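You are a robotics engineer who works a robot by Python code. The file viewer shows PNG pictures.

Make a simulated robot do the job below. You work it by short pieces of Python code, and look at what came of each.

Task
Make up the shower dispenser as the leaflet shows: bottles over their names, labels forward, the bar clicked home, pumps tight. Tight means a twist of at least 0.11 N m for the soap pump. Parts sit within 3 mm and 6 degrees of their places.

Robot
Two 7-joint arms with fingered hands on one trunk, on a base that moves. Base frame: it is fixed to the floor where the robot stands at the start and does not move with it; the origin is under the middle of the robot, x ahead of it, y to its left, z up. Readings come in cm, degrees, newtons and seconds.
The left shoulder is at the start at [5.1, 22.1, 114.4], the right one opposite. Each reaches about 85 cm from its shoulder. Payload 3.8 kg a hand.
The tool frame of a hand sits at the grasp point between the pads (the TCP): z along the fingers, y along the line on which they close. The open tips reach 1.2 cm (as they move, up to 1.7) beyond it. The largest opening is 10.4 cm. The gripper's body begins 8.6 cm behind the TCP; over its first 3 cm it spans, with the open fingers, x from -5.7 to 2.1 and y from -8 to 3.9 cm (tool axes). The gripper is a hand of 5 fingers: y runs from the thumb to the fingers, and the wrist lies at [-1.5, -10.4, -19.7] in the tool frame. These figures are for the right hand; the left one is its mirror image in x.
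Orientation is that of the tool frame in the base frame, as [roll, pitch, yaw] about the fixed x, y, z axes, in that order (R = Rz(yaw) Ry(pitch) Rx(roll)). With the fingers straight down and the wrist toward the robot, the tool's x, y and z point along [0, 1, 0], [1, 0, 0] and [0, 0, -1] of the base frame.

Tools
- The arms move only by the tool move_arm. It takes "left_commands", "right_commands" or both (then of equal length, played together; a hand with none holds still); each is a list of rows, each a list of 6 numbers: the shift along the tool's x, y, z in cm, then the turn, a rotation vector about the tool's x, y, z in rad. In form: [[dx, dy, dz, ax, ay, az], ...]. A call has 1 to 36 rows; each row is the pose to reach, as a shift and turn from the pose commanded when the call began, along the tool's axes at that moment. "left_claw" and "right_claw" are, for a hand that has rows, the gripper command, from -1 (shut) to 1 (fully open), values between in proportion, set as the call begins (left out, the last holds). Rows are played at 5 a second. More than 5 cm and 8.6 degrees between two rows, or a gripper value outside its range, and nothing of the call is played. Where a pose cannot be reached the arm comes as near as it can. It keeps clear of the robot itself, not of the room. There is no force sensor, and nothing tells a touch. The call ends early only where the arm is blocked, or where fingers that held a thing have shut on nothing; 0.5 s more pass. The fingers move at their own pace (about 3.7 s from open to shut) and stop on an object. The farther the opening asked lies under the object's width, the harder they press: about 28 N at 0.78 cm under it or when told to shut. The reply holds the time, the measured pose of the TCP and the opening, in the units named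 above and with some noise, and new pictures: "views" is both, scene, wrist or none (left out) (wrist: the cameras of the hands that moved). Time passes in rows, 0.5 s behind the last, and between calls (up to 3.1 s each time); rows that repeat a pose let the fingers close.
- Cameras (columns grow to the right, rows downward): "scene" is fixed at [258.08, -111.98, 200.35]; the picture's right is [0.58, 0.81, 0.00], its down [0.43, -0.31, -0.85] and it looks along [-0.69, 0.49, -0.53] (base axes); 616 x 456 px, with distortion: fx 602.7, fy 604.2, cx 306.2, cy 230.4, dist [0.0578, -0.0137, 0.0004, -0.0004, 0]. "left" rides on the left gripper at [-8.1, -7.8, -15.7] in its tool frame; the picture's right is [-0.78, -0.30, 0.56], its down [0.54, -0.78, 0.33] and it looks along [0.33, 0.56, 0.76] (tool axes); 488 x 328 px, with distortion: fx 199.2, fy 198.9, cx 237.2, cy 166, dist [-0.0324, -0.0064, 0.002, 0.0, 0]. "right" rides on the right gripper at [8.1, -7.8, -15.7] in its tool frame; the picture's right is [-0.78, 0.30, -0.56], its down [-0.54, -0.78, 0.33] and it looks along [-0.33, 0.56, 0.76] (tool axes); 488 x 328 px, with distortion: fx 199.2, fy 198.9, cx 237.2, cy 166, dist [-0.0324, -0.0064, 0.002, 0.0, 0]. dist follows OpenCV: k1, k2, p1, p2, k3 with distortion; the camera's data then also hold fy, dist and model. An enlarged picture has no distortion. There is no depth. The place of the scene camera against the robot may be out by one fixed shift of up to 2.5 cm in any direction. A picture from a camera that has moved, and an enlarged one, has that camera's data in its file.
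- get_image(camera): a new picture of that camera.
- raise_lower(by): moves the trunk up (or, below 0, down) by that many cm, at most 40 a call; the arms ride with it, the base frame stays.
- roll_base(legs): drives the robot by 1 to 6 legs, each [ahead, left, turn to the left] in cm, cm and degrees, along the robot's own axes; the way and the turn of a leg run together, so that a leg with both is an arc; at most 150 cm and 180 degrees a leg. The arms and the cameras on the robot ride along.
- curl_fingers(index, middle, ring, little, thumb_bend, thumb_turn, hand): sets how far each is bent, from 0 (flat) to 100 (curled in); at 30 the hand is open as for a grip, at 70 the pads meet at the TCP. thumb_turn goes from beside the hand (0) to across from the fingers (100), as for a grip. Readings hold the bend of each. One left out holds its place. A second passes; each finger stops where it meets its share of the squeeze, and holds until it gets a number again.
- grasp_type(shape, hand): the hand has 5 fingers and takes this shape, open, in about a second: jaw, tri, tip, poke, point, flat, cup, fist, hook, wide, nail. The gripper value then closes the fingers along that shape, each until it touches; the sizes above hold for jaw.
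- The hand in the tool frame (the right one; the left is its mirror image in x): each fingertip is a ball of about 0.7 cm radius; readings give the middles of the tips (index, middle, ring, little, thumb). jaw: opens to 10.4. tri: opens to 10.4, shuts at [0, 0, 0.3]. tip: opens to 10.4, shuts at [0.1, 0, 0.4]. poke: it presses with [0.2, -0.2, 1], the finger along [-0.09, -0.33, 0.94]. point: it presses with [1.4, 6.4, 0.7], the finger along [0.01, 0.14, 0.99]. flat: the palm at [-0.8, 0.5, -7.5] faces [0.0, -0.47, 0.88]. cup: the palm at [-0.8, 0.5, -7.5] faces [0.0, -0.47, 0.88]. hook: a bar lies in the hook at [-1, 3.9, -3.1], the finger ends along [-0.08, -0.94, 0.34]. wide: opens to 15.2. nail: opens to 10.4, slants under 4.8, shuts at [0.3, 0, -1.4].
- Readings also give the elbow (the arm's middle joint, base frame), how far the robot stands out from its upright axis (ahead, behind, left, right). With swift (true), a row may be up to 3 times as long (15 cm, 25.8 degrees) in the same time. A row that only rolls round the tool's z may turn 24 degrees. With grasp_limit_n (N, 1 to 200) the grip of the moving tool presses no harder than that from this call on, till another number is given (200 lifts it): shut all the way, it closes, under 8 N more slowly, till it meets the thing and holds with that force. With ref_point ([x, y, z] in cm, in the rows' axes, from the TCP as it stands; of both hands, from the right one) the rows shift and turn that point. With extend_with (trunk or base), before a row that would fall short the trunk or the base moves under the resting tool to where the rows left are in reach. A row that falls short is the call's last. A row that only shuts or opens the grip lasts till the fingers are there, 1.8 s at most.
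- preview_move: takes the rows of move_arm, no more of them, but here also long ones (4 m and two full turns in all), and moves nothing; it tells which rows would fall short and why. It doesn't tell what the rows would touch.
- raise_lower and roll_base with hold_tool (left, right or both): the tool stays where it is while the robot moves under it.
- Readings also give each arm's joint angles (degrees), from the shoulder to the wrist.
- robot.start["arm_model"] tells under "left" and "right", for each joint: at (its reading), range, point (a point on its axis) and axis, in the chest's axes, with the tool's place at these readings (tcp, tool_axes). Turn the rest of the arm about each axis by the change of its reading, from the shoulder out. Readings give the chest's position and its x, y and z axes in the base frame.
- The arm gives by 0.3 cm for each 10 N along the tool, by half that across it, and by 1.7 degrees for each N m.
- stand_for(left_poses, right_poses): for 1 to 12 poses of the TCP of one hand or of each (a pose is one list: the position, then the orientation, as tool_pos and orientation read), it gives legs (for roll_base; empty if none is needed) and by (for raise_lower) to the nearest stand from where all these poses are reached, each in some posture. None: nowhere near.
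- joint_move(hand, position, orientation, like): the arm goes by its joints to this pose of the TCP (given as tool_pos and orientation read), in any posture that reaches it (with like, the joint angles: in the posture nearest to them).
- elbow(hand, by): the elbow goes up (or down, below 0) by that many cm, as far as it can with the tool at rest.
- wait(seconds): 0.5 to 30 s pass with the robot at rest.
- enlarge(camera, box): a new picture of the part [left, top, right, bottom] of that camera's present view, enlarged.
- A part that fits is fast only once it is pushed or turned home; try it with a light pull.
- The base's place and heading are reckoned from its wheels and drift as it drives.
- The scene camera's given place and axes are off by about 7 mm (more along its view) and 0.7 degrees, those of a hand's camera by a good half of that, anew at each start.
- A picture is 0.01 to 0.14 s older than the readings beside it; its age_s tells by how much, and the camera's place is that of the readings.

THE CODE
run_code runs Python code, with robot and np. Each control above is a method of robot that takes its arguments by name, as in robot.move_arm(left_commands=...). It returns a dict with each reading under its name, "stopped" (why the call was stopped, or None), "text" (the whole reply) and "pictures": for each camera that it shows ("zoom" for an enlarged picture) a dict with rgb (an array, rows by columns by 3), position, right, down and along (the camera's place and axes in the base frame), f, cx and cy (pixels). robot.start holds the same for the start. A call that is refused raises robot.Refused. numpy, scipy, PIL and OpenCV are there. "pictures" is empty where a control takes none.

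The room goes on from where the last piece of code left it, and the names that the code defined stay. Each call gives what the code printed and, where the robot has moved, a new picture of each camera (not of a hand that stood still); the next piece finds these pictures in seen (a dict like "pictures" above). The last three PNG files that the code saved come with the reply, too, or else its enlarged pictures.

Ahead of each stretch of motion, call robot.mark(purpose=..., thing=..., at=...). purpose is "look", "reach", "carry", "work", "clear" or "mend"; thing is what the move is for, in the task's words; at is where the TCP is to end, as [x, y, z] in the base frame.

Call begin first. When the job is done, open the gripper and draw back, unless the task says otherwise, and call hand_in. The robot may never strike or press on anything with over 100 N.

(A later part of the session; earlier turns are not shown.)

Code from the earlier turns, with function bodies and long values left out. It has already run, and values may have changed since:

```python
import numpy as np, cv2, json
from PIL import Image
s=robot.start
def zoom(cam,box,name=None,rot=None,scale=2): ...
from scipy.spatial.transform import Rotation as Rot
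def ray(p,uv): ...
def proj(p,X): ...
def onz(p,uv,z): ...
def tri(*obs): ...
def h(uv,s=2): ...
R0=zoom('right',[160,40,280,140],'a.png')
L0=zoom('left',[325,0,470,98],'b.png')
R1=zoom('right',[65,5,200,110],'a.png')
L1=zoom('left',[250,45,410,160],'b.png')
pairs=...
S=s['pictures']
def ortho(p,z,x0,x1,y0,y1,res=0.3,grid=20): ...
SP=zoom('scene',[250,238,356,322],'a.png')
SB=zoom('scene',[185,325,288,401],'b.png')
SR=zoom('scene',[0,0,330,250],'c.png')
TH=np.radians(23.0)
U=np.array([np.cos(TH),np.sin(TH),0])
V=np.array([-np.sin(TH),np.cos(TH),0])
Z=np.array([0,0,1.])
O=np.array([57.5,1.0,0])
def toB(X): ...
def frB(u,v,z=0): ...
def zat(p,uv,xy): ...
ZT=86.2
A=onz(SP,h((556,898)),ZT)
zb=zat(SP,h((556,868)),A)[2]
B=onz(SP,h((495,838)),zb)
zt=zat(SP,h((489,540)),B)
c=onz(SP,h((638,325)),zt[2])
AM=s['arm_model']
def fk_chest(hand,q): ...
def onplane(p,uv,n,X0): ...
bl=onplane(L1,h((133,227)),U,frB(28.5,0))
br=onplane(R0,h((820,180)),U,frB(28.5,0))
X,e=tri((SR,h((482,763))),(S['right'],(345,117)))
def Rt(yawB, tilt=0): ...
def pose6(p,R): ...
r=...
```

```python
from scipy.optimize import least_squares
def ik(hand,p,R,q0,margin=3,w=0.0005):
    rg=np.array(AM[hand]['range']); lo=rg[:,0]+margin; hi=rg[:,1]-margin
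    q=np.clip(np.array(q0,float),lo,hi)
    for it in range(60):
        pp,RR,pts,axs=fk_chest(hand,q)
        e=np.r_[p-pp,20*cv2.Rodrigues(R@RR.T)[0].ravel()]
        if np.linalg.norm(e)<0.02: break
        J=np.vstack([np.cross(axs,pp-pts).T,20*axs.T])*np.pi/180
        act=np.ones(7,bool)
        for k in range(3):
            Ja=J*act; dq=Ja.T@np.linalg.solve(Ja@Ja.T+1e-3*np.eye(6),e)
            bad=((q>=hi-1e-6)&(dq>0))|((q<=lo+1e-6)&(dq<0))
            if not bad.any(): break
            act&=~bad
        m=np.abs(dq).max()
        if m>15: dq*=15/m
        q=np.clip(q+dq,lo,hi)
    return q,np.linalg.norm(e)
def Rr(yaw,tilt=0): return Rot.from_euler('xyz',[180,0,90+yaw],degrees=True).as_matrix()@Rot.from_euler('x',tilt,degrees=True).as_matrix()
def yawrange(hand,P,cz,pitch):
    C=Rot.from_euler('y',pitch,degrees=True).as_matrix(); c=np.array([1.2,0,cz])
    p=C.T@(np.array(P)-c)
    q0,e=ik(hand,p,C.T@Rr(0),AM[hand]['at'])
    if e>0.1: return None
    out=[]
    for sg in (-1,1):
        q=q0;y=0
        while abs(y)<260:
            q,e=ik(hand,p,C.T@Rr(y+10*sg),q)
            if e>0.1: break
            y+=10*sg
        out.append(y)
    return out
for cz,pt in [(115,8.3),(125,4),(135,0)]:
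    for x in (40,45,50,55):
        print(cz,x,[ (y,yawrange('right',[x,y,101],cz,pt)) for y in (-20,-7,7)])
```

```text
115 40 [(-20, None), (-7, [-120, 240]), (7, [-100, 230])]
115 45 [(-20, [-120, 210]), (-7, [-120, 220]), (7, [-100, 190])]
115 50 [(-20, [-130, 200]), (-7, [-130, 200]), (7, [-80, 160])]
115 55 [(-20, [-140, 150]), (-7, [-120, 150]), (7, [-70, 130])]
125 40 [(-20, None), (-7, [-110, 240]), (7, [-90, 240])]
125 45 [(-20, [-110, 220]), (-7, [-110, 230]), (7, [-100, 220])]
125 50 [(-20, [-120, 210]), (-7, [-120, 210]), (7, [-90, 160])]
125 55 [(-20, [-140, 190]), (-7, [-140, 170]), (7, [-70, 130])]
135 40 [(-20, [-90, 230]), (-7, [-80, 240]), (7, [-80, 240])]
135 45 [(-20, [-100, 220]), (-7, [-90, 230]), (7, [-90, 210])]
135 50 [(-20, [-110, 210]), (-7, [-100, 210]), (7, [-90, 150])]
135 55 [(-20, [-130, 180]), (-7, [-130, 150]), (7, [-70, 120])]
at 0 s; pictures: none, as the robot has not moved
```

```python
ST=dict(s)
def upd(r):
    for k,v in r.items():
        if k not in('pictures','text'): ST[k]=v
    if r.get('stopped'): print('STOPPED:',r['stopped'])
    return r
def arcleg(a,b):
    # a,b = (x,y,heading deg) ; returns body twist leg
    th=np.radians(a[2]); d=np.array([[np.cos(th),np.sin(th)],[-np.sin(th),np.cos(th)]])@(np.array(b[:2])-np.array(a[:2]))
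    t=np.radians(b[2]-a[2]); 
    if abs(t)>1e-6:
        M=np.array([[np.sin(t),-(1-np.cos(t))],[1-np.cos(t),np.sin(t)]])/t; d=np.linalg.solve(M,d)
    return [float(d[0]),float(d[1]),float(np.degrees(t))]
def standB(u,v,hd): X=frB(u,v); return (X[0],X[1],hd+np.degrees(TH))
robot.mark(purpose='reach',thing='shampoo bottle',at=[float(x) for x in frB(10,-7.1,97)])
r=upd(robot.raise_lower(by=12)); print(r['text'])
leg=arcleg(ST['robot x, y, heading'],standB(-34,-27,0)); print(leg,standB(-34,-27,0))
r=upd(robot.roll_base(legs=[leg])); print(r['text'])
```

```text
time_s: 2.0
left_tool_pos: [52.9, 12.67, 129.82]
left_orientation: [-179.7, 0.0, 90.1]
left_finger_gap: 10.36
left_shape: jaw
left_bend: [30.0, 30.0, 30.0, 30.0, 30.0, 97.0]
left_fingertips: [[-0.52, 5.9, 0.27], [1.08, 5.96, 0.41], [2.81, 6.01, 0.08], [4.32, 5.68, -1.93], [0.01, -5.89, 0.16]]
left_joint angles: [82.7, 22.8, -36.6, 92.9, 44.7, -115.0, 38.9]
left_elbow: [29.51, 31.91, 125.1]
right_tool_pos: [39.87, -29.48, 131.43]
right_orientation: [-179.7, 0.0, 90.0]
right_finger_gap: 10.36
right_shape: jaw
right_bend: [30.0, 30.0, 30.0, 30.0, 30.0, 97.0]
right_fingertips: [[0.69, 5.81, 0.29], [-1.08, 5.89, 0.38], [-2.82, 5.88, 0.03], [-4.34, 5.65, -1.82], [-0.01, -5.89, 0.25]]
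right_joint angles: [75.2, 61.3, -22.2, 116.7, 76.1, -115.3, 37.9]
right_elbow: [16.94, -47.15, 125.47]
trunk travel left (down, up): [-34.2, 11.4]
robot x, y, heading: [-0.27, 0.12, -0.2]
stands out: [60.7, 35.9, 39.4, 55.1]
chest position: [-1.95, 0.04, 127.18]
chest axes: [[0.9993, 0.0, -0.0361], [0.0, 1.0, 0.0001], [0.0361, -0.0001, 0.9993]]
[29.126320211043662, -44.14214899029347, 23.2] (np.float64(36.75257545182742), np.float64(-37.1384894118512), np.float64(23.0))
time_s: 5.5
left_tool_pos: [81.51, -5.16, 129.8]
left_orientation: [-179.7, 0.0, 112.8]
left_finger_gap: 10.36
left_shape: jaw
left_bend: [30.0, 30.0, 30.0, 30.0, 30.0, 97.0]
left_fingertips: [[-0.52, 5.9, 0.27], [1.08, 5.96, 0.41], [2.81, 6.01, 0.08], [4.32, 5.68, -1.93], [0.01, -5.89, 0.16]]
left_joint angles: [82.9, 22.7, -36.6, 92.8, 44.7, -115.1, 38.9]
left_elbow: [52.56, 3.55, 124.97]
right_tool_pos: [85.89, -49.13, 131.51]
right_orientation: [-179.8, -0.2, 112.8]
right_finger_gap: 10.36
right_shape: jaw
right_bend: [30.0, 30.0, 30.0, 30.0, 30.0, 97.0]
right_fingertips: [[0.69, 5.81, 0.29], [-1.08, 5.89, 0.38], [-2.82, 5.88, 0.03], [-4.34, 5.65, -1.82], [-0.01, -5.89, 0.25]]
right_joint angles: [75.4, 61.2, -22.2, 116.6, 76.0, -115.3, 37.9]
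right_elbow: [71.73, -74.19, 125.6]
trunk travel left (down, up): [-34.2, 11.4]
robot x, y, heading: [37.49, -36.94, 22.7]
stands out: [60.7, 37.3, 39.3, 55.2]
chest position: [35.73, -37.95, 127.17]
chest axes: [[0.9214, 0.3868, -0.0368], [-0.387, 0.9221, 0.0008], [0.0343, 0.0135, 0.9993]]
at 6 s; pictures: scene, right, left
```

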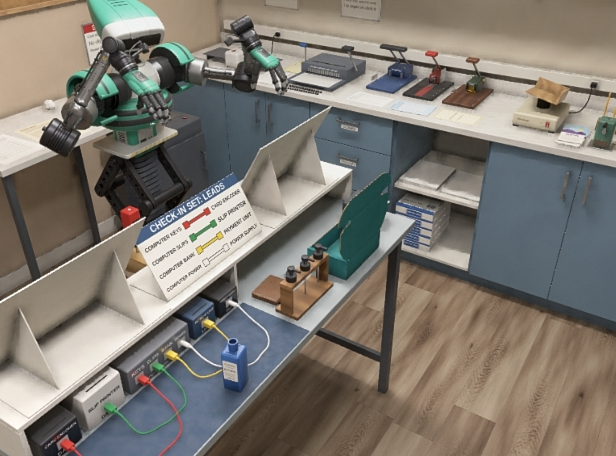

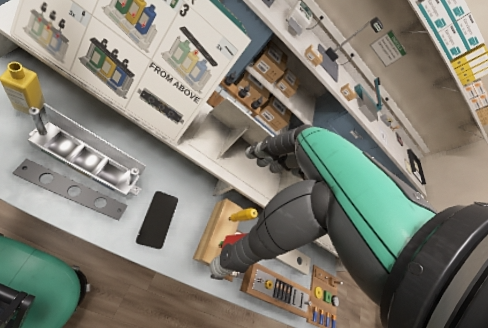

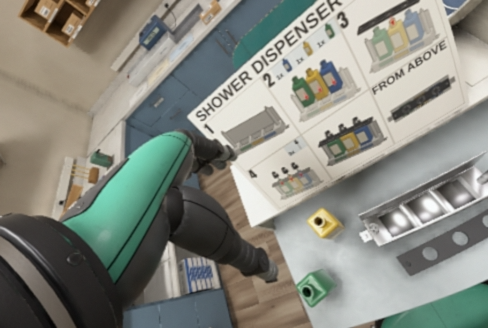

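```python
LF=zoom('left',[230,0,470,162],'a.png')
L2=zoom('left',[335,150,488,285],'b.png')
R2=zoom('right',[0,100,165,225],'c.png')
P1=dict(seen)
```

```text
at 6 s; pictures: a.png, b.png, c.png
```

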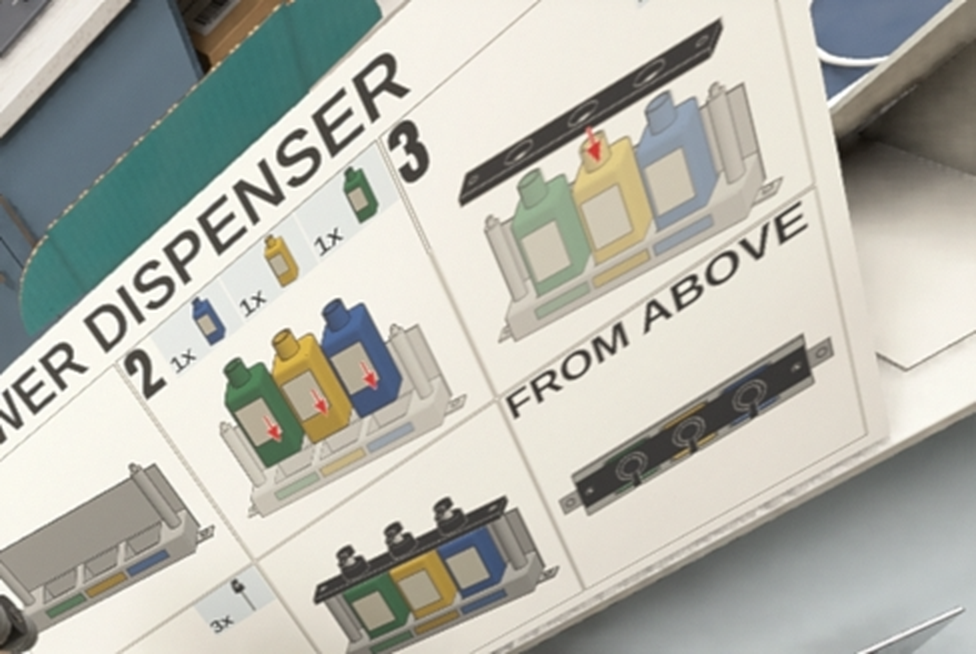

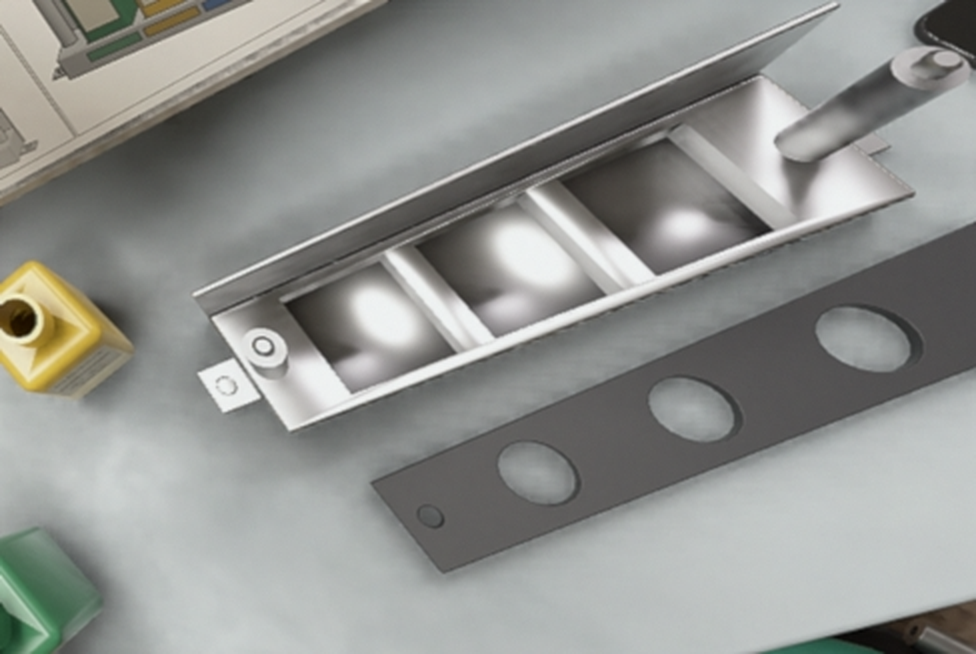

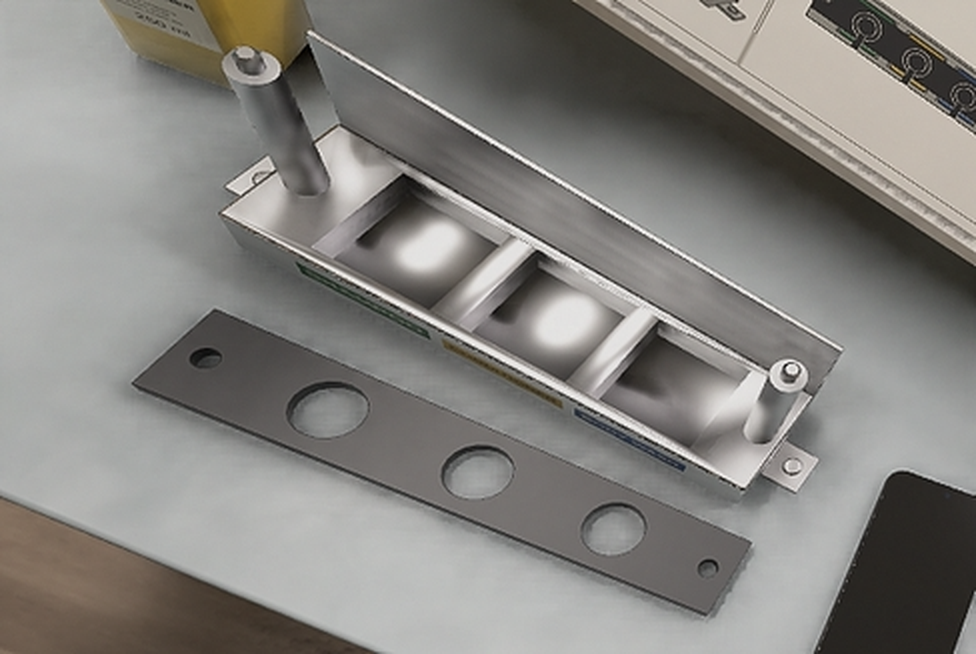

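```python
OBS=[] # (pic, cam, stand, name, uv)
def add(p,cam,stand,d,sc=2):
    for k,uv in d.items(): OBS.append((p,cam,stand,k,h(uv,sc)))
add(R0,'right',0,dict(pinL=(370,80),postL=(363,100),pinR=(783,309),h1=(285,440),h2=(379,472),h3=(493,508),h4=(595,542),h5=(666,564),bFL=(259,398),bNL=(252,472),bFR=(679,538),bNR=(684,600),hFL=(250,293),hFR=(675,478),rivL=(207,275),backL=(323,71)))
add(L0,'left',0,dict(pinL=(168,283),postL=(171,305),h1=(420,524),h2=(491,427),h3=(585,295),h4=(682,160),h5=(756,57),bFL=(349,541),bNL=(461,558),bFR=(706,42),bNR=(845,25),hFL=(247,519),hFR=(640,21),rivL=(166,572),backL=(82,370),hBL=(115,492)))
add(L2,'left',1,dict(pinL=(263,346),pinR=(948,59),postR=(930,68),hFL=(291,431),hFR=(914,194),hBL=(213,316),hBR=(761,74),backL=(195,294),backR=(837,5),rivL=(225,385),bFL=(371,483),bNL=(444,573),h1=(431,516),h2=(539,473),h3=(696,409),h4=(869,339),p1BL=(281,300),p1FL=(351,395),p2BL=(415,244),p2FL=(496,338),p3BL=(560,179),p3FL=(655,275),p3BR=(686,124),p3FR=(800,222),yTop=(17,318)))
add(R2,'right',1,dict(pinL=(243,52),postL=(251,68),pinR=(792,370),postR=(789,376),hFL=(219,213),hFR=(742,493),hBL=(337,125),hBR=(812,397),backL=(309,32),backR=(843,349),bFL=(214,309),bNL=(131,384),bFR=(752,542),bNR=(707,615),h1=(205,358),h2=(328,409),h3=(478,472),h4=(614,529),h5=(708,568),p1BL=(404,175),p1FL=(313,247),p2BL=(536,250),p2FL=(455,320),p3BL=(659,319),p3FL=(586,392),p3BR=(750,372),p3FR=(690,447)))
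add(R1,'right',0,{k:v[0] for k,v in pairs.items() if k!='hutchfoot'}); add(L1,'left',0,{k:v[1] for k,v in pairs.items() if k!='hutchfoot'})
for i in range(4):
    r=robot.get_image(camera='left'); p=r['pictures']['left']; print(p['position'],p['along']*100,r.get('time_s'),list(r.keys()) if i==0 else '')
print(L2['position'],L2['along']*100,P1['left']['position'],P1['left']['along']*100)
L3=zoom('left',[250,200,410,315],'a.png')
LT=zoom('left',[180,120,270,180],'b.png')
RT=zoom('right',[230,120,320,180],'c.png')
```

```text
[ 77.5 -15.4 145.5] [ 37.87  52.34 -76.33] None ['stopped', 'text', 'taken', 'pictures']
[ 77.5 -15.4 145.5] [ 37.87  52.34 -76.33] None 
[ 77.5 -15.4 145.5] [ 37.87  52.34 -76.33] None 
[ 77.5 -15.4 145.5] [ 37.87  52.34 -76.33] None 
[ 77.5 -15.4 145.5] [ 37.87  52.34 -76.33] [ 77.5 -15.4 145.5] [ 37.87  52.34 -76.33]
at 6 s; pictures: a.png, b.png, c.png
```

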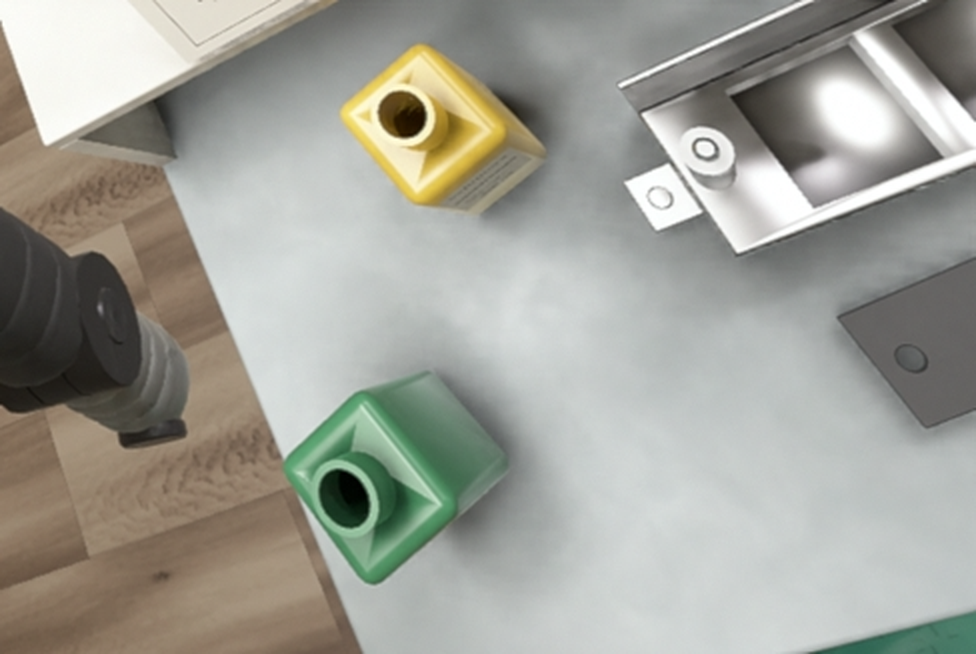

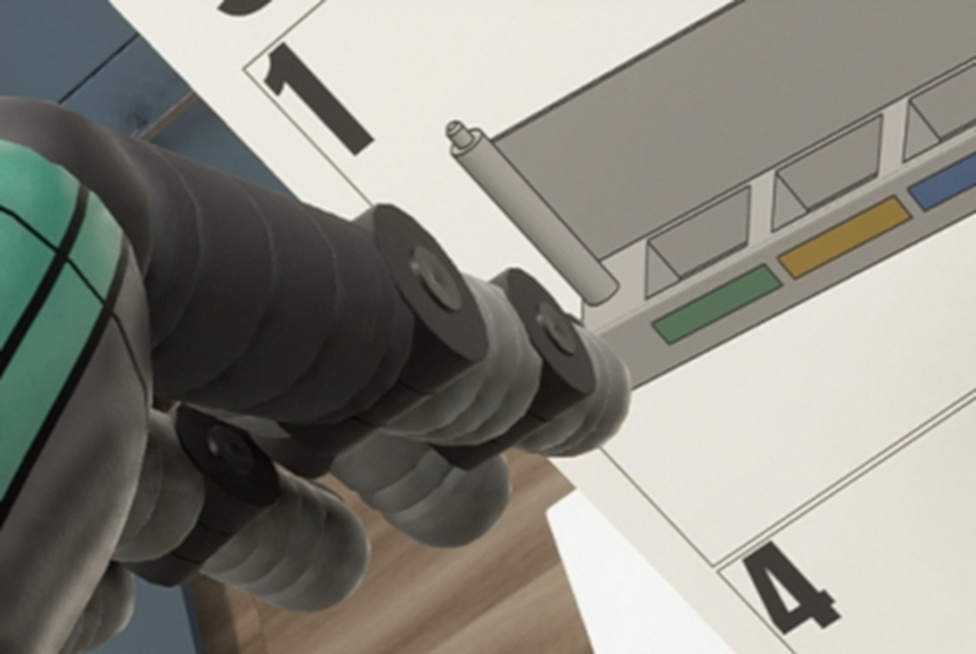

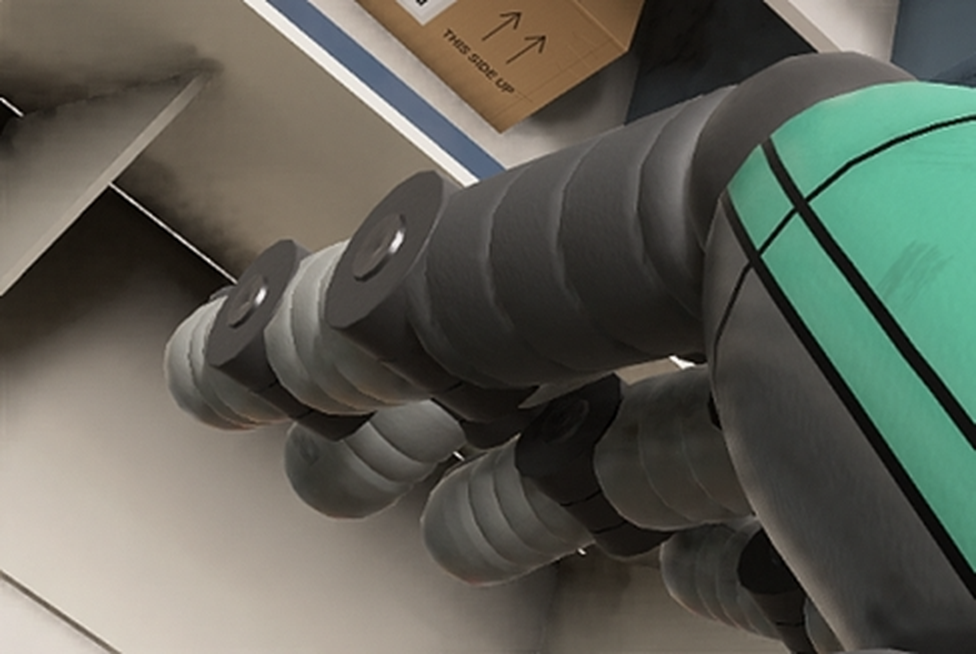

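```python
add(L3,'left',1,dict(yTop=(403,113),gTop=(345,497),pinL=(706,148),rivL=(659,197),hFL=(739,254),bFL=(838,317),h1=(910,358),backL=(619,86)))
def toolpose(hand,st=None):
    st=st or ST
    return np.array(st[hand+'_tool_pos'],float),Rot.from_euler('xyz',st[hand+'_orientation'],degrees=True).as_matrix()
def camR(p): return np.array([p['right'],p['down'],p['along']]).T
for hd in ('left','right'):
    for st,pp in ((s,S[hd]),(ST,P1[hd])):
        p,R=toolpose(hd,st); print(hd,R.T@(pp['position']-p),Rot.from_matrix(R.T@camR(pp)).as_rotvec(degrees=True))
KN=[] # known points: (pic,cam,X,uv,sigma)
p,R=toolpose('left')
for i,uv in enumerate([(572,397),(447,485),(311,551)]): KN.append((LT,'left',p+R@np.array(ST['left_fingertips'][i]),h(uv),0.1))
p,R=toolpose('right')
for i,uv in enumerate([(224,370),(347,457),(480,525)]): KN.append((RT,'right',p+R@np.array(ST['right_fingertips'][i]),h(uv),0.1))
CAL={'left':np.zeros(6),'right':np.zeros(6),'scene':np.zeros(6)}
def corr(p,cam,c=None):
    c=CAL[cam] if c is None else c
    C=camR(p); q=dict(p); q['position']=np.array(p['position'])+C@c[:3]
    C2=C@cv2.Rodrigues(np.radians(c[3:]))[0]; q['right'],q['down'],q['along']=C2.T
    return q
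def odo(X,o,inv=False):
    # true (stand 0) point -> reckoned frame of that stand
    c=np.array([85,-26,0.]); Rz=cv2.Rodrigues(np.radians([0,0,o[2]]))[0]
    return (Rz.T@(X-c-np.r_[o[:2],0])+c) if inv else (Rz@(X-c)+c+np.r_[o[:2],0])
def bundle(verbose=True):
    names=sorted({o[3] for o in OBS}); 
    names=[n for n in names if len({tuple(o[0]['position']) for o in OBS if o[3]==n})>1]
    stands=sorted({o[2] for o in OBS}-{0})
    keys=sorted({tuple(o[0]['position']) for o in OBS})
    X0=[tri(*[(o[0],o[4]) for o in OBS if o[3]==n])[0] for n in names]
    ob=[]
    for p,cam,st,n,uv in OBS:
        if n in names:
            C=camR(p); o,d=ray(p,uv); ob.append((o,C,np.linalg.solve(C,d),cam,st,names.index(n),keys.index(tuple(p['position']))))
    ns=len(stands); nk=len(keys)
    def un(x): return {'left':x[:6],'right':x[6:12]},dict(zip([0]+stands,[np.zeros(3)]+list(x[12:12+3*ns].reshape(-1,3)))),x[12+3*ns:12+3*ns+6*nk].reshape(-1,6),x[12+3*ns+6*nk:].reshape(-1,3)
    def res(x):
        c,od,kk,X=un(x); r=[]; cache={}
        for o,C,d,cam,st,i,k in ob:
            if k not in cache:
                cc=c[cam]+kk[k]; cache[k]=(o+C@cc[:3],C@cv2.Rodrigues(np.radians(cc[3:]))[0])
            oo,CC=cache[k]; w=odo(X[i],od[st])-oo; w/=np.linalg.norm(w)
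            r+=list((CC.T@w-d)/0.0008)
        for p,cam,Xk,uv,sg in KN:
            o,d=ray(corr(p,cam,c[cam]),uv); w=Xk-o; r+=list((w-d*(w@d))/sg)
        for cam in c: r+=list(c[cam]/np.array([.25,.25,.3,.3,.3,.3]))
        for st in stands: r+=list(od[st]/np.array([4,4,2.]))
        r+=list((kk/np.array([.04,.04,.04,.07,.07,.07])).ravel())
        return np.array(r)
    x0=np.r_[CAL['left'],CAL['right'],np.zeros(3*ns+6*nk),np.ravel(X0)]
    so=least_squares(res,x0,loss='soft_l1',f_scale=2,max_nfev=25)
    c,od,kk,X=un(so.x)
    if verbose:
        print('cal',c,'odo',od,'rms',np.sqrt(np.mean(so.fun[:3*len(ob)]**2)*1.5))
        sd=np.sqrt(np.diag(np.linalg.inv(so.jac.T@so.jac))); print('sd',sd[:12])
    return c,od,dict(zip(names,X))
c,OD,PT=bundle(); CAL.update(c)
for n in PT: print(n,toB(odo(PT[n],OD[1])))
```

```text
left [ -8.05  -7.76 -15.8 ] [ -38.76  -38.58 -143.5 ]
left [ -7.89  -7.75 -15.66] [ -38.76  -38.48 -143.58]
right [  8.16  -7.8  -15.68] [-38.69  38.46 143.65]
right [  8.45  -7.85 -15.54] [-38.82  38.33 143.59]
cal {'left': array([-0.24, -0.25, -0.09,  0.03,  0.04,  0.66]), 'right': array([-0.21,  0.22, -0.01,  0.14, -0.21, -0.14])} odo {0: array([0., 0., 0.]), 1: array([ 0.42, -0.17, -0.31])} rms 0.8771236884219471
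sd [0.1  0.08 0.21 0.16 0.19 0.14 0.09 0.09 0.19 0.2  0.14 0.14]
bFL [  9.41 -24.64  87.72]
bFR [ 10.45 -49.16  87.75]
bNL [  5.3  -24.8   87.66]
bNR [  6.34 -49.32  87.74]
backL [ 19.02 -23.04  97.62]
backR [ 18.57 -47.47  97.55]
gLabBL [ 7.31 -6.17 90.69]
gLabBR [ 8.2  -9.68 90.82]
gLabTL [ 7.25 -6.14 96.71]
gLabTR [ 8.19 -9.61 96.64]
gTop [ 10.16  -7.19 101.15]
h1 [  7.43 -25.89  87.84]
h2 [  7.6  -30.66  87.79]
h3 [  7.88 -37.    87.8 ]
h4 [  8.13 -43.32  87.77]
h5 [  8.34 -48.09  87.81]
hBL [ 18.7  -23.12  90.38]
hBR [ 18.29 -47.44  90.12]
hFL [ 12.6  -22.99  90.36]
hFR [ 12.11 -47.27  90.26]
p1BL [ 18.1  -26.36  90.2 ]
p1FL [ 13.1  -26.24  90.25]
p2BL [ 17.87 -32.73  90.51]
p2FL [ 12.98 -32.53  90.8 ]
p3BL [ 17.81 -39.05  90.54]
p3BR [ 17.75 -44.1   90.29]
p3FL [ 12.85 -38.78  90.68]
p3FR [ 12.76 -44.    90.32]
pinL [ 15.66 -24.07 100.85]
pinR [ 15.26 -46.32 100.68]
postL [ 15.63 -24.13  99.87]
postR [ 15.28 -46.32  99.75]
rivL [ 15.7  -21.67  87.39]
yLabBL [ 18.06 -14.66  90.78]
yLabBR [ 18.79 -18.28  90.78]
yLabTL [ 18.02 -14.72  96.84]
yLabTR [ 18.56 -18.08  96.94]
yTop [ 20.89 -15.91 101.18]
at 6 s; pictures: none, as the robot has not moved
```

```python
from scipy.spatial.transform import Slerp
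MNT={'left':(np.array([-8.07,-7.8,-15.72]),Rot.from_rotvec([-38.74,-38.48,-143.58],degrees=True).as_matrix()),
     'right':(np.array([8.07,-7.8,-15.72]),Rot.from_rotvec([-38.74,38.48,143.58],degrees=True).as_matrix())}
MLOG={'left':[],'right':[]}
def tool_from_pic(p,hand):
    t,M=MNT[hand]; R=Rot.from_matrix(camR(p)).as_matrix()@M.T
    return np.array(p['position'])-R@t,R
def now(hand):
    return tool_from_pic(robot.get_image(camera=hand)['pictures'][hand],hand)
def path(p0,R0,wps,v=4.0,w=7.5,n=None,smooth=True):
    P=[np.array(p0,float)]+[np.array(a,float) for a,b in wps]; Rs=[R0]+[b for a,b in wps]
    T=[0]
    for i in range(len(wps)):
        T.append(T[-1]+max(np.linalg.norm(P[i+1]-P[i])/v,np.degrees(Rot.from_matrix(Rs[i].T@Rs[i+1]).magnitude())/w,1e-3))
    T=np.array(T); L=T[-1]
    if n is None: n=int(np.ceil(L+(1 if L>1.5 else 0)))
    wt=np.ones(n)
    if n>=3: wt[0]=0.55; wt[-1]=0.45
    ts=np.clip(np.cumsum(wt)/wt.sum()*L,0,L)
    sl=Slerp(T,Rot.from_matrix(Rs)); P=np.array(P)
    f=lambda t: np.array([np.interp(t,T,P[:,k]) for k in range(3)])
    out=[]
    for t in ts:
        d=min(0.8,t,L-t) if smooth else 0
        out.append((np.mean([f(t+e) for e in np.linspace(-d,d,7)],0),sl(t).as_matrix()))
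    return out
def rows(p0,R0,poses):
    return [[float(x) for x in np.r_[R0.T@(p-p0),Rot.from_matrix(R0.T@R).as_rotvec()]] for p,R in poses]
def yawB(R): y=R[:,1]; return np.degrees(np.arctan2(y@V,y@U))
def show(hand):
    p,R=now(hand); pr,Rr_=toolpose(hand)
    print(hand,'B',toB(p),'yaw %.1f'%yawB(R),'zax',np.array([R[:,2]@U,R[:,2]@V])*57.3,'read',toB(pr),'gap',ST[hand+'_finger_gap'],'q',ST[hand+'_joint angles'],'elb',toB(ST[hand+'_elbow']))
def go(left=None,right=None,lc=None,rc=None,v=4.0,w=7.5,preview=False,hold=0,smooth=True,**kw):
    d={k:x for k,x in (('left',left),('right',right)) if x is not None}
    cur={k:now(k) for k in d}
    n=max(len(path(*cur[k],d[k],v,w)) for k in d)
    a={}
    for k in d:
        ps=path(*cur[k],d[k],v,w,n,smooth); a[k+'_commands']=rows(*cur[k],ps+[ps[-1]]*hold)
    if preview:
        r=robot.preview_move(**a); print(n,r['text']); return r
    if lc is not None: a['left_claw']=float(lc)
    if rc is not None: a['right_claw']=float(rc)
    r=upd(robot.move_arm(**a,**kw))
    extra=[k for k in r if k not in s]
    for k in extra: print(k,r[k])
    for k in d: show(k)
    return r
def claw(gap): return gap/10.4*2-1
def mark(purpose,thing,at): robot.mark(purpose=purpose,thing=thing,at=[float(x) for x in at])
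def orthoB(p,cam,z,u0,u1,v0,v1,res=0.02,grid=1):
    p=corr(p,cam)
    us=np.arange(u1,u0,-res); vs=np.arange(v1,v0,-res)
    A,B=np.meshgrid(us,vs,indexing='ij')
    P=O+A.ravel()[:,None]*U+B.ravel()[:,None]*V+z*Z
    uv=proj(p,P)
    im=cv2.remap(p['rgb'],uv[:,0].reshape(A.shape).astype('f4'),uv[:,1].reshape(A.shape).astype('f4'),cv2.INTER_CUBIC)
    ov=im.copy()
    for x in np.arange(np.ceil(u0/grid)*grid,u1,grid):
        r=int(round((u1-x)/res)); cv2.line(ov,(0,r),(im.shape[1],r),(0,255,255),1)
        for I in (im,ov): cv2.putText(I,'%g'%x,(2,r-2),0,0.4,(255,0,0),1)
    for y in np.arange(np.ceil(v0/grid)*grid,v1,grid):
        c=int(round((v1-y)/res)); cv2.line(ov,(c,0),(c,im.shape[0]),(0,255,255),1)
        for I in (im,ov): cv2.putText(I,'%g'%y,(c+2,12),0,0.4,(255,0,0),1)
    return cv2.addWeighted(im,0.75,ov,0.25,0)
q=corr(L3,'left')
for nm,cs in (('g',[(363,390),(455,505),(372,585),(283,466)]),('y',[(420,43),(505,125),(420,206),(340,113)])):
    C4=np.array([toB(onz(q,h(uv),98.4)) for uv in cs]); d=(C4[0]-C4[1])+(C4[3]-C4[2]); e=(C4[3]-C4[0])+(C4[2]-C4[1])
    print(nm,C4.mean(0),np.degrees(np.arctan2(d[1],d[0])),np.degrees(np.arctan2(e[1],e[0]))-90,np.linalg.norm(d)/2,np.linalg.norm(e)/2)
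mark('reach','shampoo bottle',frB(10.1,-7.2,97.3))
r=upd(robot.grasp_type(shape='tri',hand='left')); print(ST['left_fingertips'],ST['left_bend'])
go(left=[(frB(10.1,-7.2,105),Rt(15))],lc=claw(7.6))
print(ST['left_fingertips'],ST['left_bend'])
```

```text
g [10.16 -7.26 98.4 ] 16.809998540765182 17.727025971572075 4.570343992509508 4.489803384198437
y [ 20.89 -15.94  98.4 ] 13.883282140022349 14.84055098725841 4.517957766270824 4.578907952457323
[[-0.8, 5.73, 0.29], [0.82, 5.89, 0.43], [2.59, -0.84, -4.97], [3.65, -0.97, -5.61], [0.07, -5.97, 0.24]] [31.0, 30.0, 92.0, 92.0, 30.0, 97.0]
left joints allow a turn about the tool's z of [240.0, -90.0]
left B [  9.84  -7.21 104.89] yaw 15.1 zax [ 0.12 -0.05] read [  9.8   -7.17 104.94] gap 7.46 q [56.2, 62.0, -57.0, 132.0, 41.8, -92.5, 75.1] elb [-17.45  19.32 118.92]
[[-0.99, 4.51, 0.44], [0.94, 4.47, 0.4], [2.44, -0.71, -5.63], [3.6, -0.76, -6.22], [-0.01, -4.59, 0.33]] [41.0, 41.0, 95.0, 96.0, 42.0, 99.0]
at 9 s; pictures: scene, left
```

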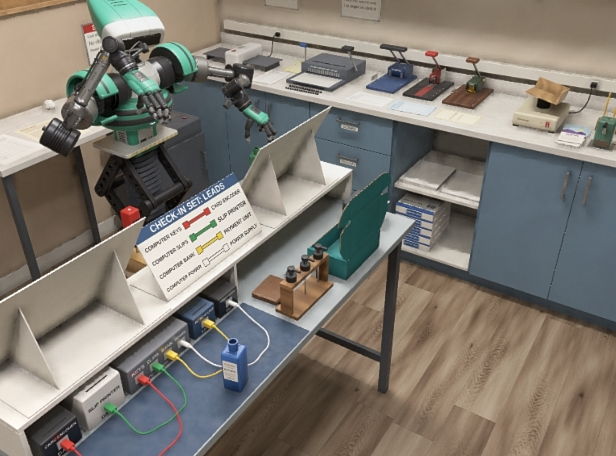

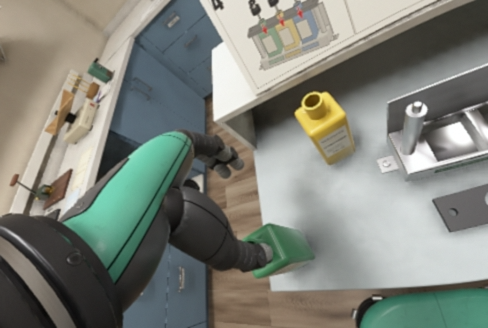

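```python
L4=zoom('left',[340,70,488,240],'a.png')
L5=zoom('left',[270,80,400,168],'b.png')
L6=zoom('left',[205,205,325,286],'c.png')
```

```text
at 9 s; pictures: a.png, b.png, c.png
```

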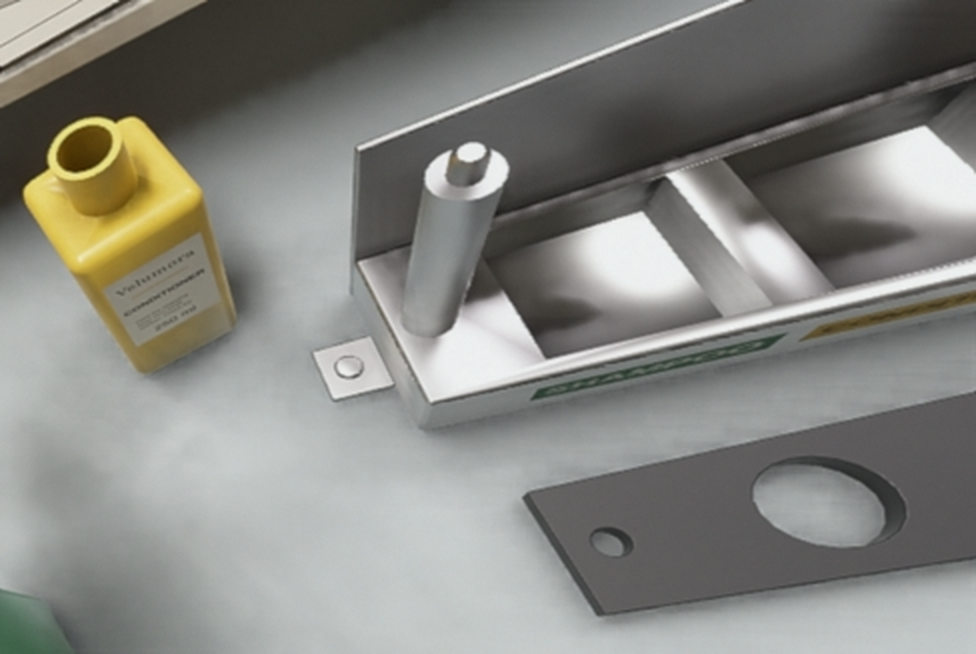

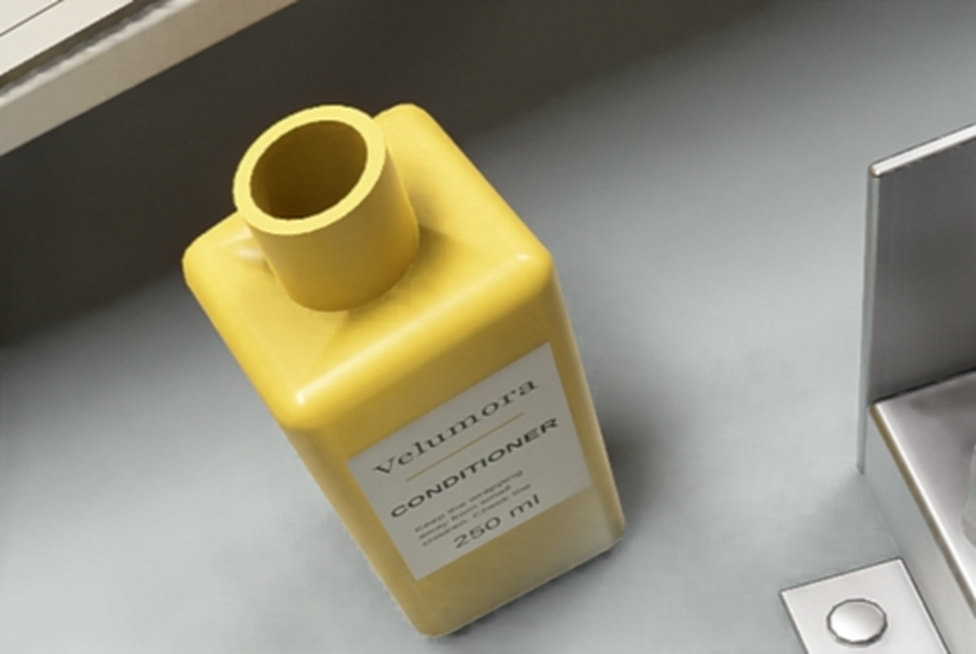

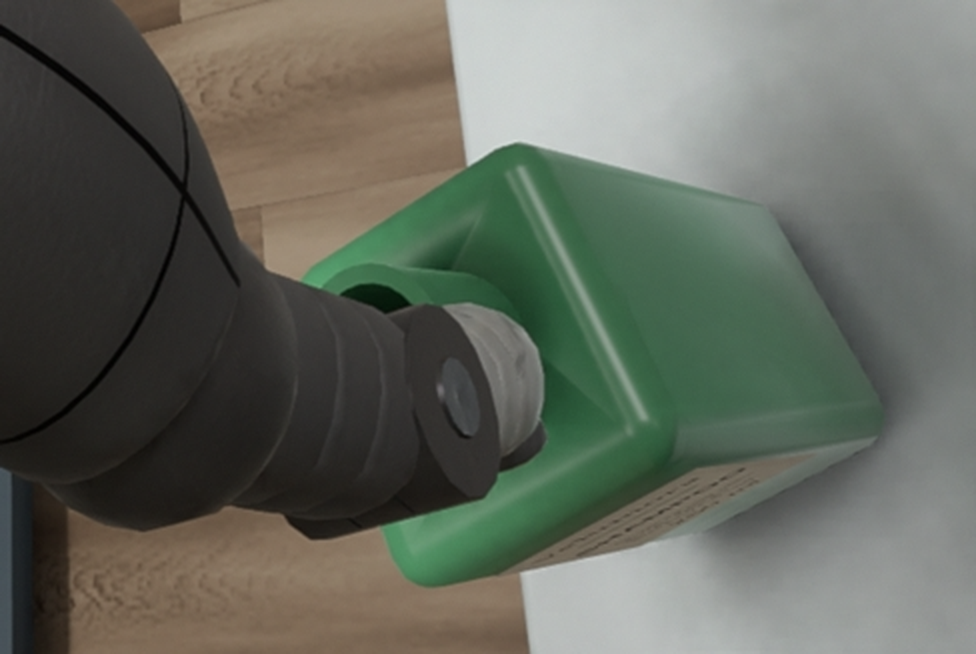

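```python
add(L4,'left',1,dict(pinL=(472,152),postL=(467,174),hFL=(431,403),hBL=(357,263),backL=(357,149),rivL=(349,367),bFL=(527,493),bNL=(604,615),h1=(612,542),h2=(829,502),p1FL=(546,358),p2BL=(721,159),p2FL=(835,289)))
add(L5,'left',1,dict(yTop=(310,170),yLabTL=(345,459),yLabTR=(549,342),yLabBL=(417,580),yLabBR=(590,485)))
c,OD,PT=bundle(); CAL.update(c)
for n in PT: print(n,toB(odo(PT[n],OD[1])))
def circ(c,r,R=np.eye(3),n=40): t=np.linspace(0,2*np.pi,n+1); return np.array(c)+r*(np.outer(np.cos(t),R[:,0])+np.outer(np.sin(t),R[:,1]))
def rsq(c,a,b,r,R):
    pts=[]
    for k,(sx,sy) in enumerate([(1,1),(-1,1),(-1,-1),(1,-1)]):
        for t in np.linspace(k*np.pi/2,(k+1)*np.pi/2,5): pts.append([sx*(a/2-r)+r*np.cos(t),sy*(b/2-r)+r*np.sin(t),0])
    pts.append(pts[0]); return np.array(c)+np.array(pts)@R.T
BW=4.7; BH=14.5; BN=2.5
def bottle_model(top,R):
    z=R[:,2]
    lab=np.array([[-1.85,-BW/2,4.4],[1.85,-BW/2,4.4],[1.85,-BW/2,10.4],[-1.85,-BW/2,10.4],[-1.85,-BW/2,4.4]])@R.T+top
    return [circ(top,1.2,R),circ(top,0.9,R),circ(top+BN*z,1.2,R),rsq(top+(BN+0.5)*z,BW,BW,0.5,R),rsq(top+(BH-0.5)*z,BW,BW,0.5,R),rsq(top+BH*z,BW-1,BW-1,0.1,R),lab]
def overlay(p,cam,curves,name=None,sc=2,col=(255,0,255)):
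    im=cv2.resize(p['rgb'],None,fx=sc,fy=sc,interpolation=cv2.INTER_LANCZOS4); q=corr(p,cam)
    for cv in curves:
        uv=(proj(q,cv)+0.5)*sc-0.5
        if len(uv)==1: cv2.circle(im,tuple((uv[0]*16).astype(int)),40,col,1,cv2.LINE_AA,4)
        else: cv2.polylines(im,[(uv*16).astype(np.int32)],False,col,1,cv2.LINE_AA,4)
    if name: Image.fromarray(im).save(name)
    return im
overlay(L5,'left',bottle_model(odo(PT['yTop'],OD[1]),Rt(14)),'a.png')
overlay(L6,'left',bottle_model(odo(PT['gTop'],OD[1]),Rt(17)),'b.png');
```

```text
cal {'left': array([-0.27, -0.22,  0.05,  0.11,  0.04,  0.7 ]), 'right': array([-0.22,  0.2 ,  0.1 ,  0.06, -0.17, -0.16])} odo {0: array([0., 0., 0.]), 1: array([ 0.22,  0.06, -0.21])} rms 0.9265077261940969
sd [0.09 0.07 0.15 0.12 0.16 0.13 0.08 0.09 0.17 0.18 0.13 0.11]
bFL [  9.55 -24.59  87.24]
bFR [ 10.59 -49.25  87.31]
bNL [  5.42 -24.75  87.17]
bNR [  6.45 -49.42  87.31]
backL [ 19.22 -22.96  97.21]
backR [ 18.75 -47.55  97.18]
gLabBL [ 7.42 -5.98 90.21]
gLabBR [ 8.32 -9.52 90.34]
gLabTL [ 7.36 -5.95 96.29]
gLabTR [ 8.31 -9.44 96.22]
gTop [ 10.3   -7.01 100.75]
h1 [  7.55 -25.85  87.36]
h2 [  7.71 -30.65  87.35]
h3 [  8.   -37.02  87.34]
h4 [  8.25 -43.38  87.32]
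h5 [  8.46 -48.17  87.37]
hBL [ 18.88 -23.02  89.87]
hBR [ 18.47 -47.53  89.69]
hFL [ 12.76 -22.91  89.89]
hFR [ 12.25 -47.34  89.84]
p1BL [ 18.29 -26.32  89.74]
p1FL [ 13.27 -26.22  89.94]
p2BL [ 18.13 -32.69  89.94]
p2FL [ 13.12 -32.51  90.1 ]
p3BL [ 17.99 -39.08  90.11]
p3BR [ 17.92 -44.17  89.86]
p3FL [ 13.   -38.81  90.24]
p3FR [ 12.9  -44.06  89.89]
pinL [ 15.83 -24.01 100.49]
pinR [ 15.41 -46.39 100.33]
postL [ 15.83 -24.04  99.47]
postR [ 15.43 -46.39  99.39]
rivL [ 15.87 -21.62  86.88]
yLabBL [ 18.23 -14.51  90.33]
yLabBR [ 19.01 -18.16  90.3 ]
yLabTL [ 18.17 -14.53  96.5 ]
yLabTR [ 19.   -18.16  96.31]
yTop [ 21.1  -15.8  100.75]
at 9 s; pictures: a.png, b.png
```

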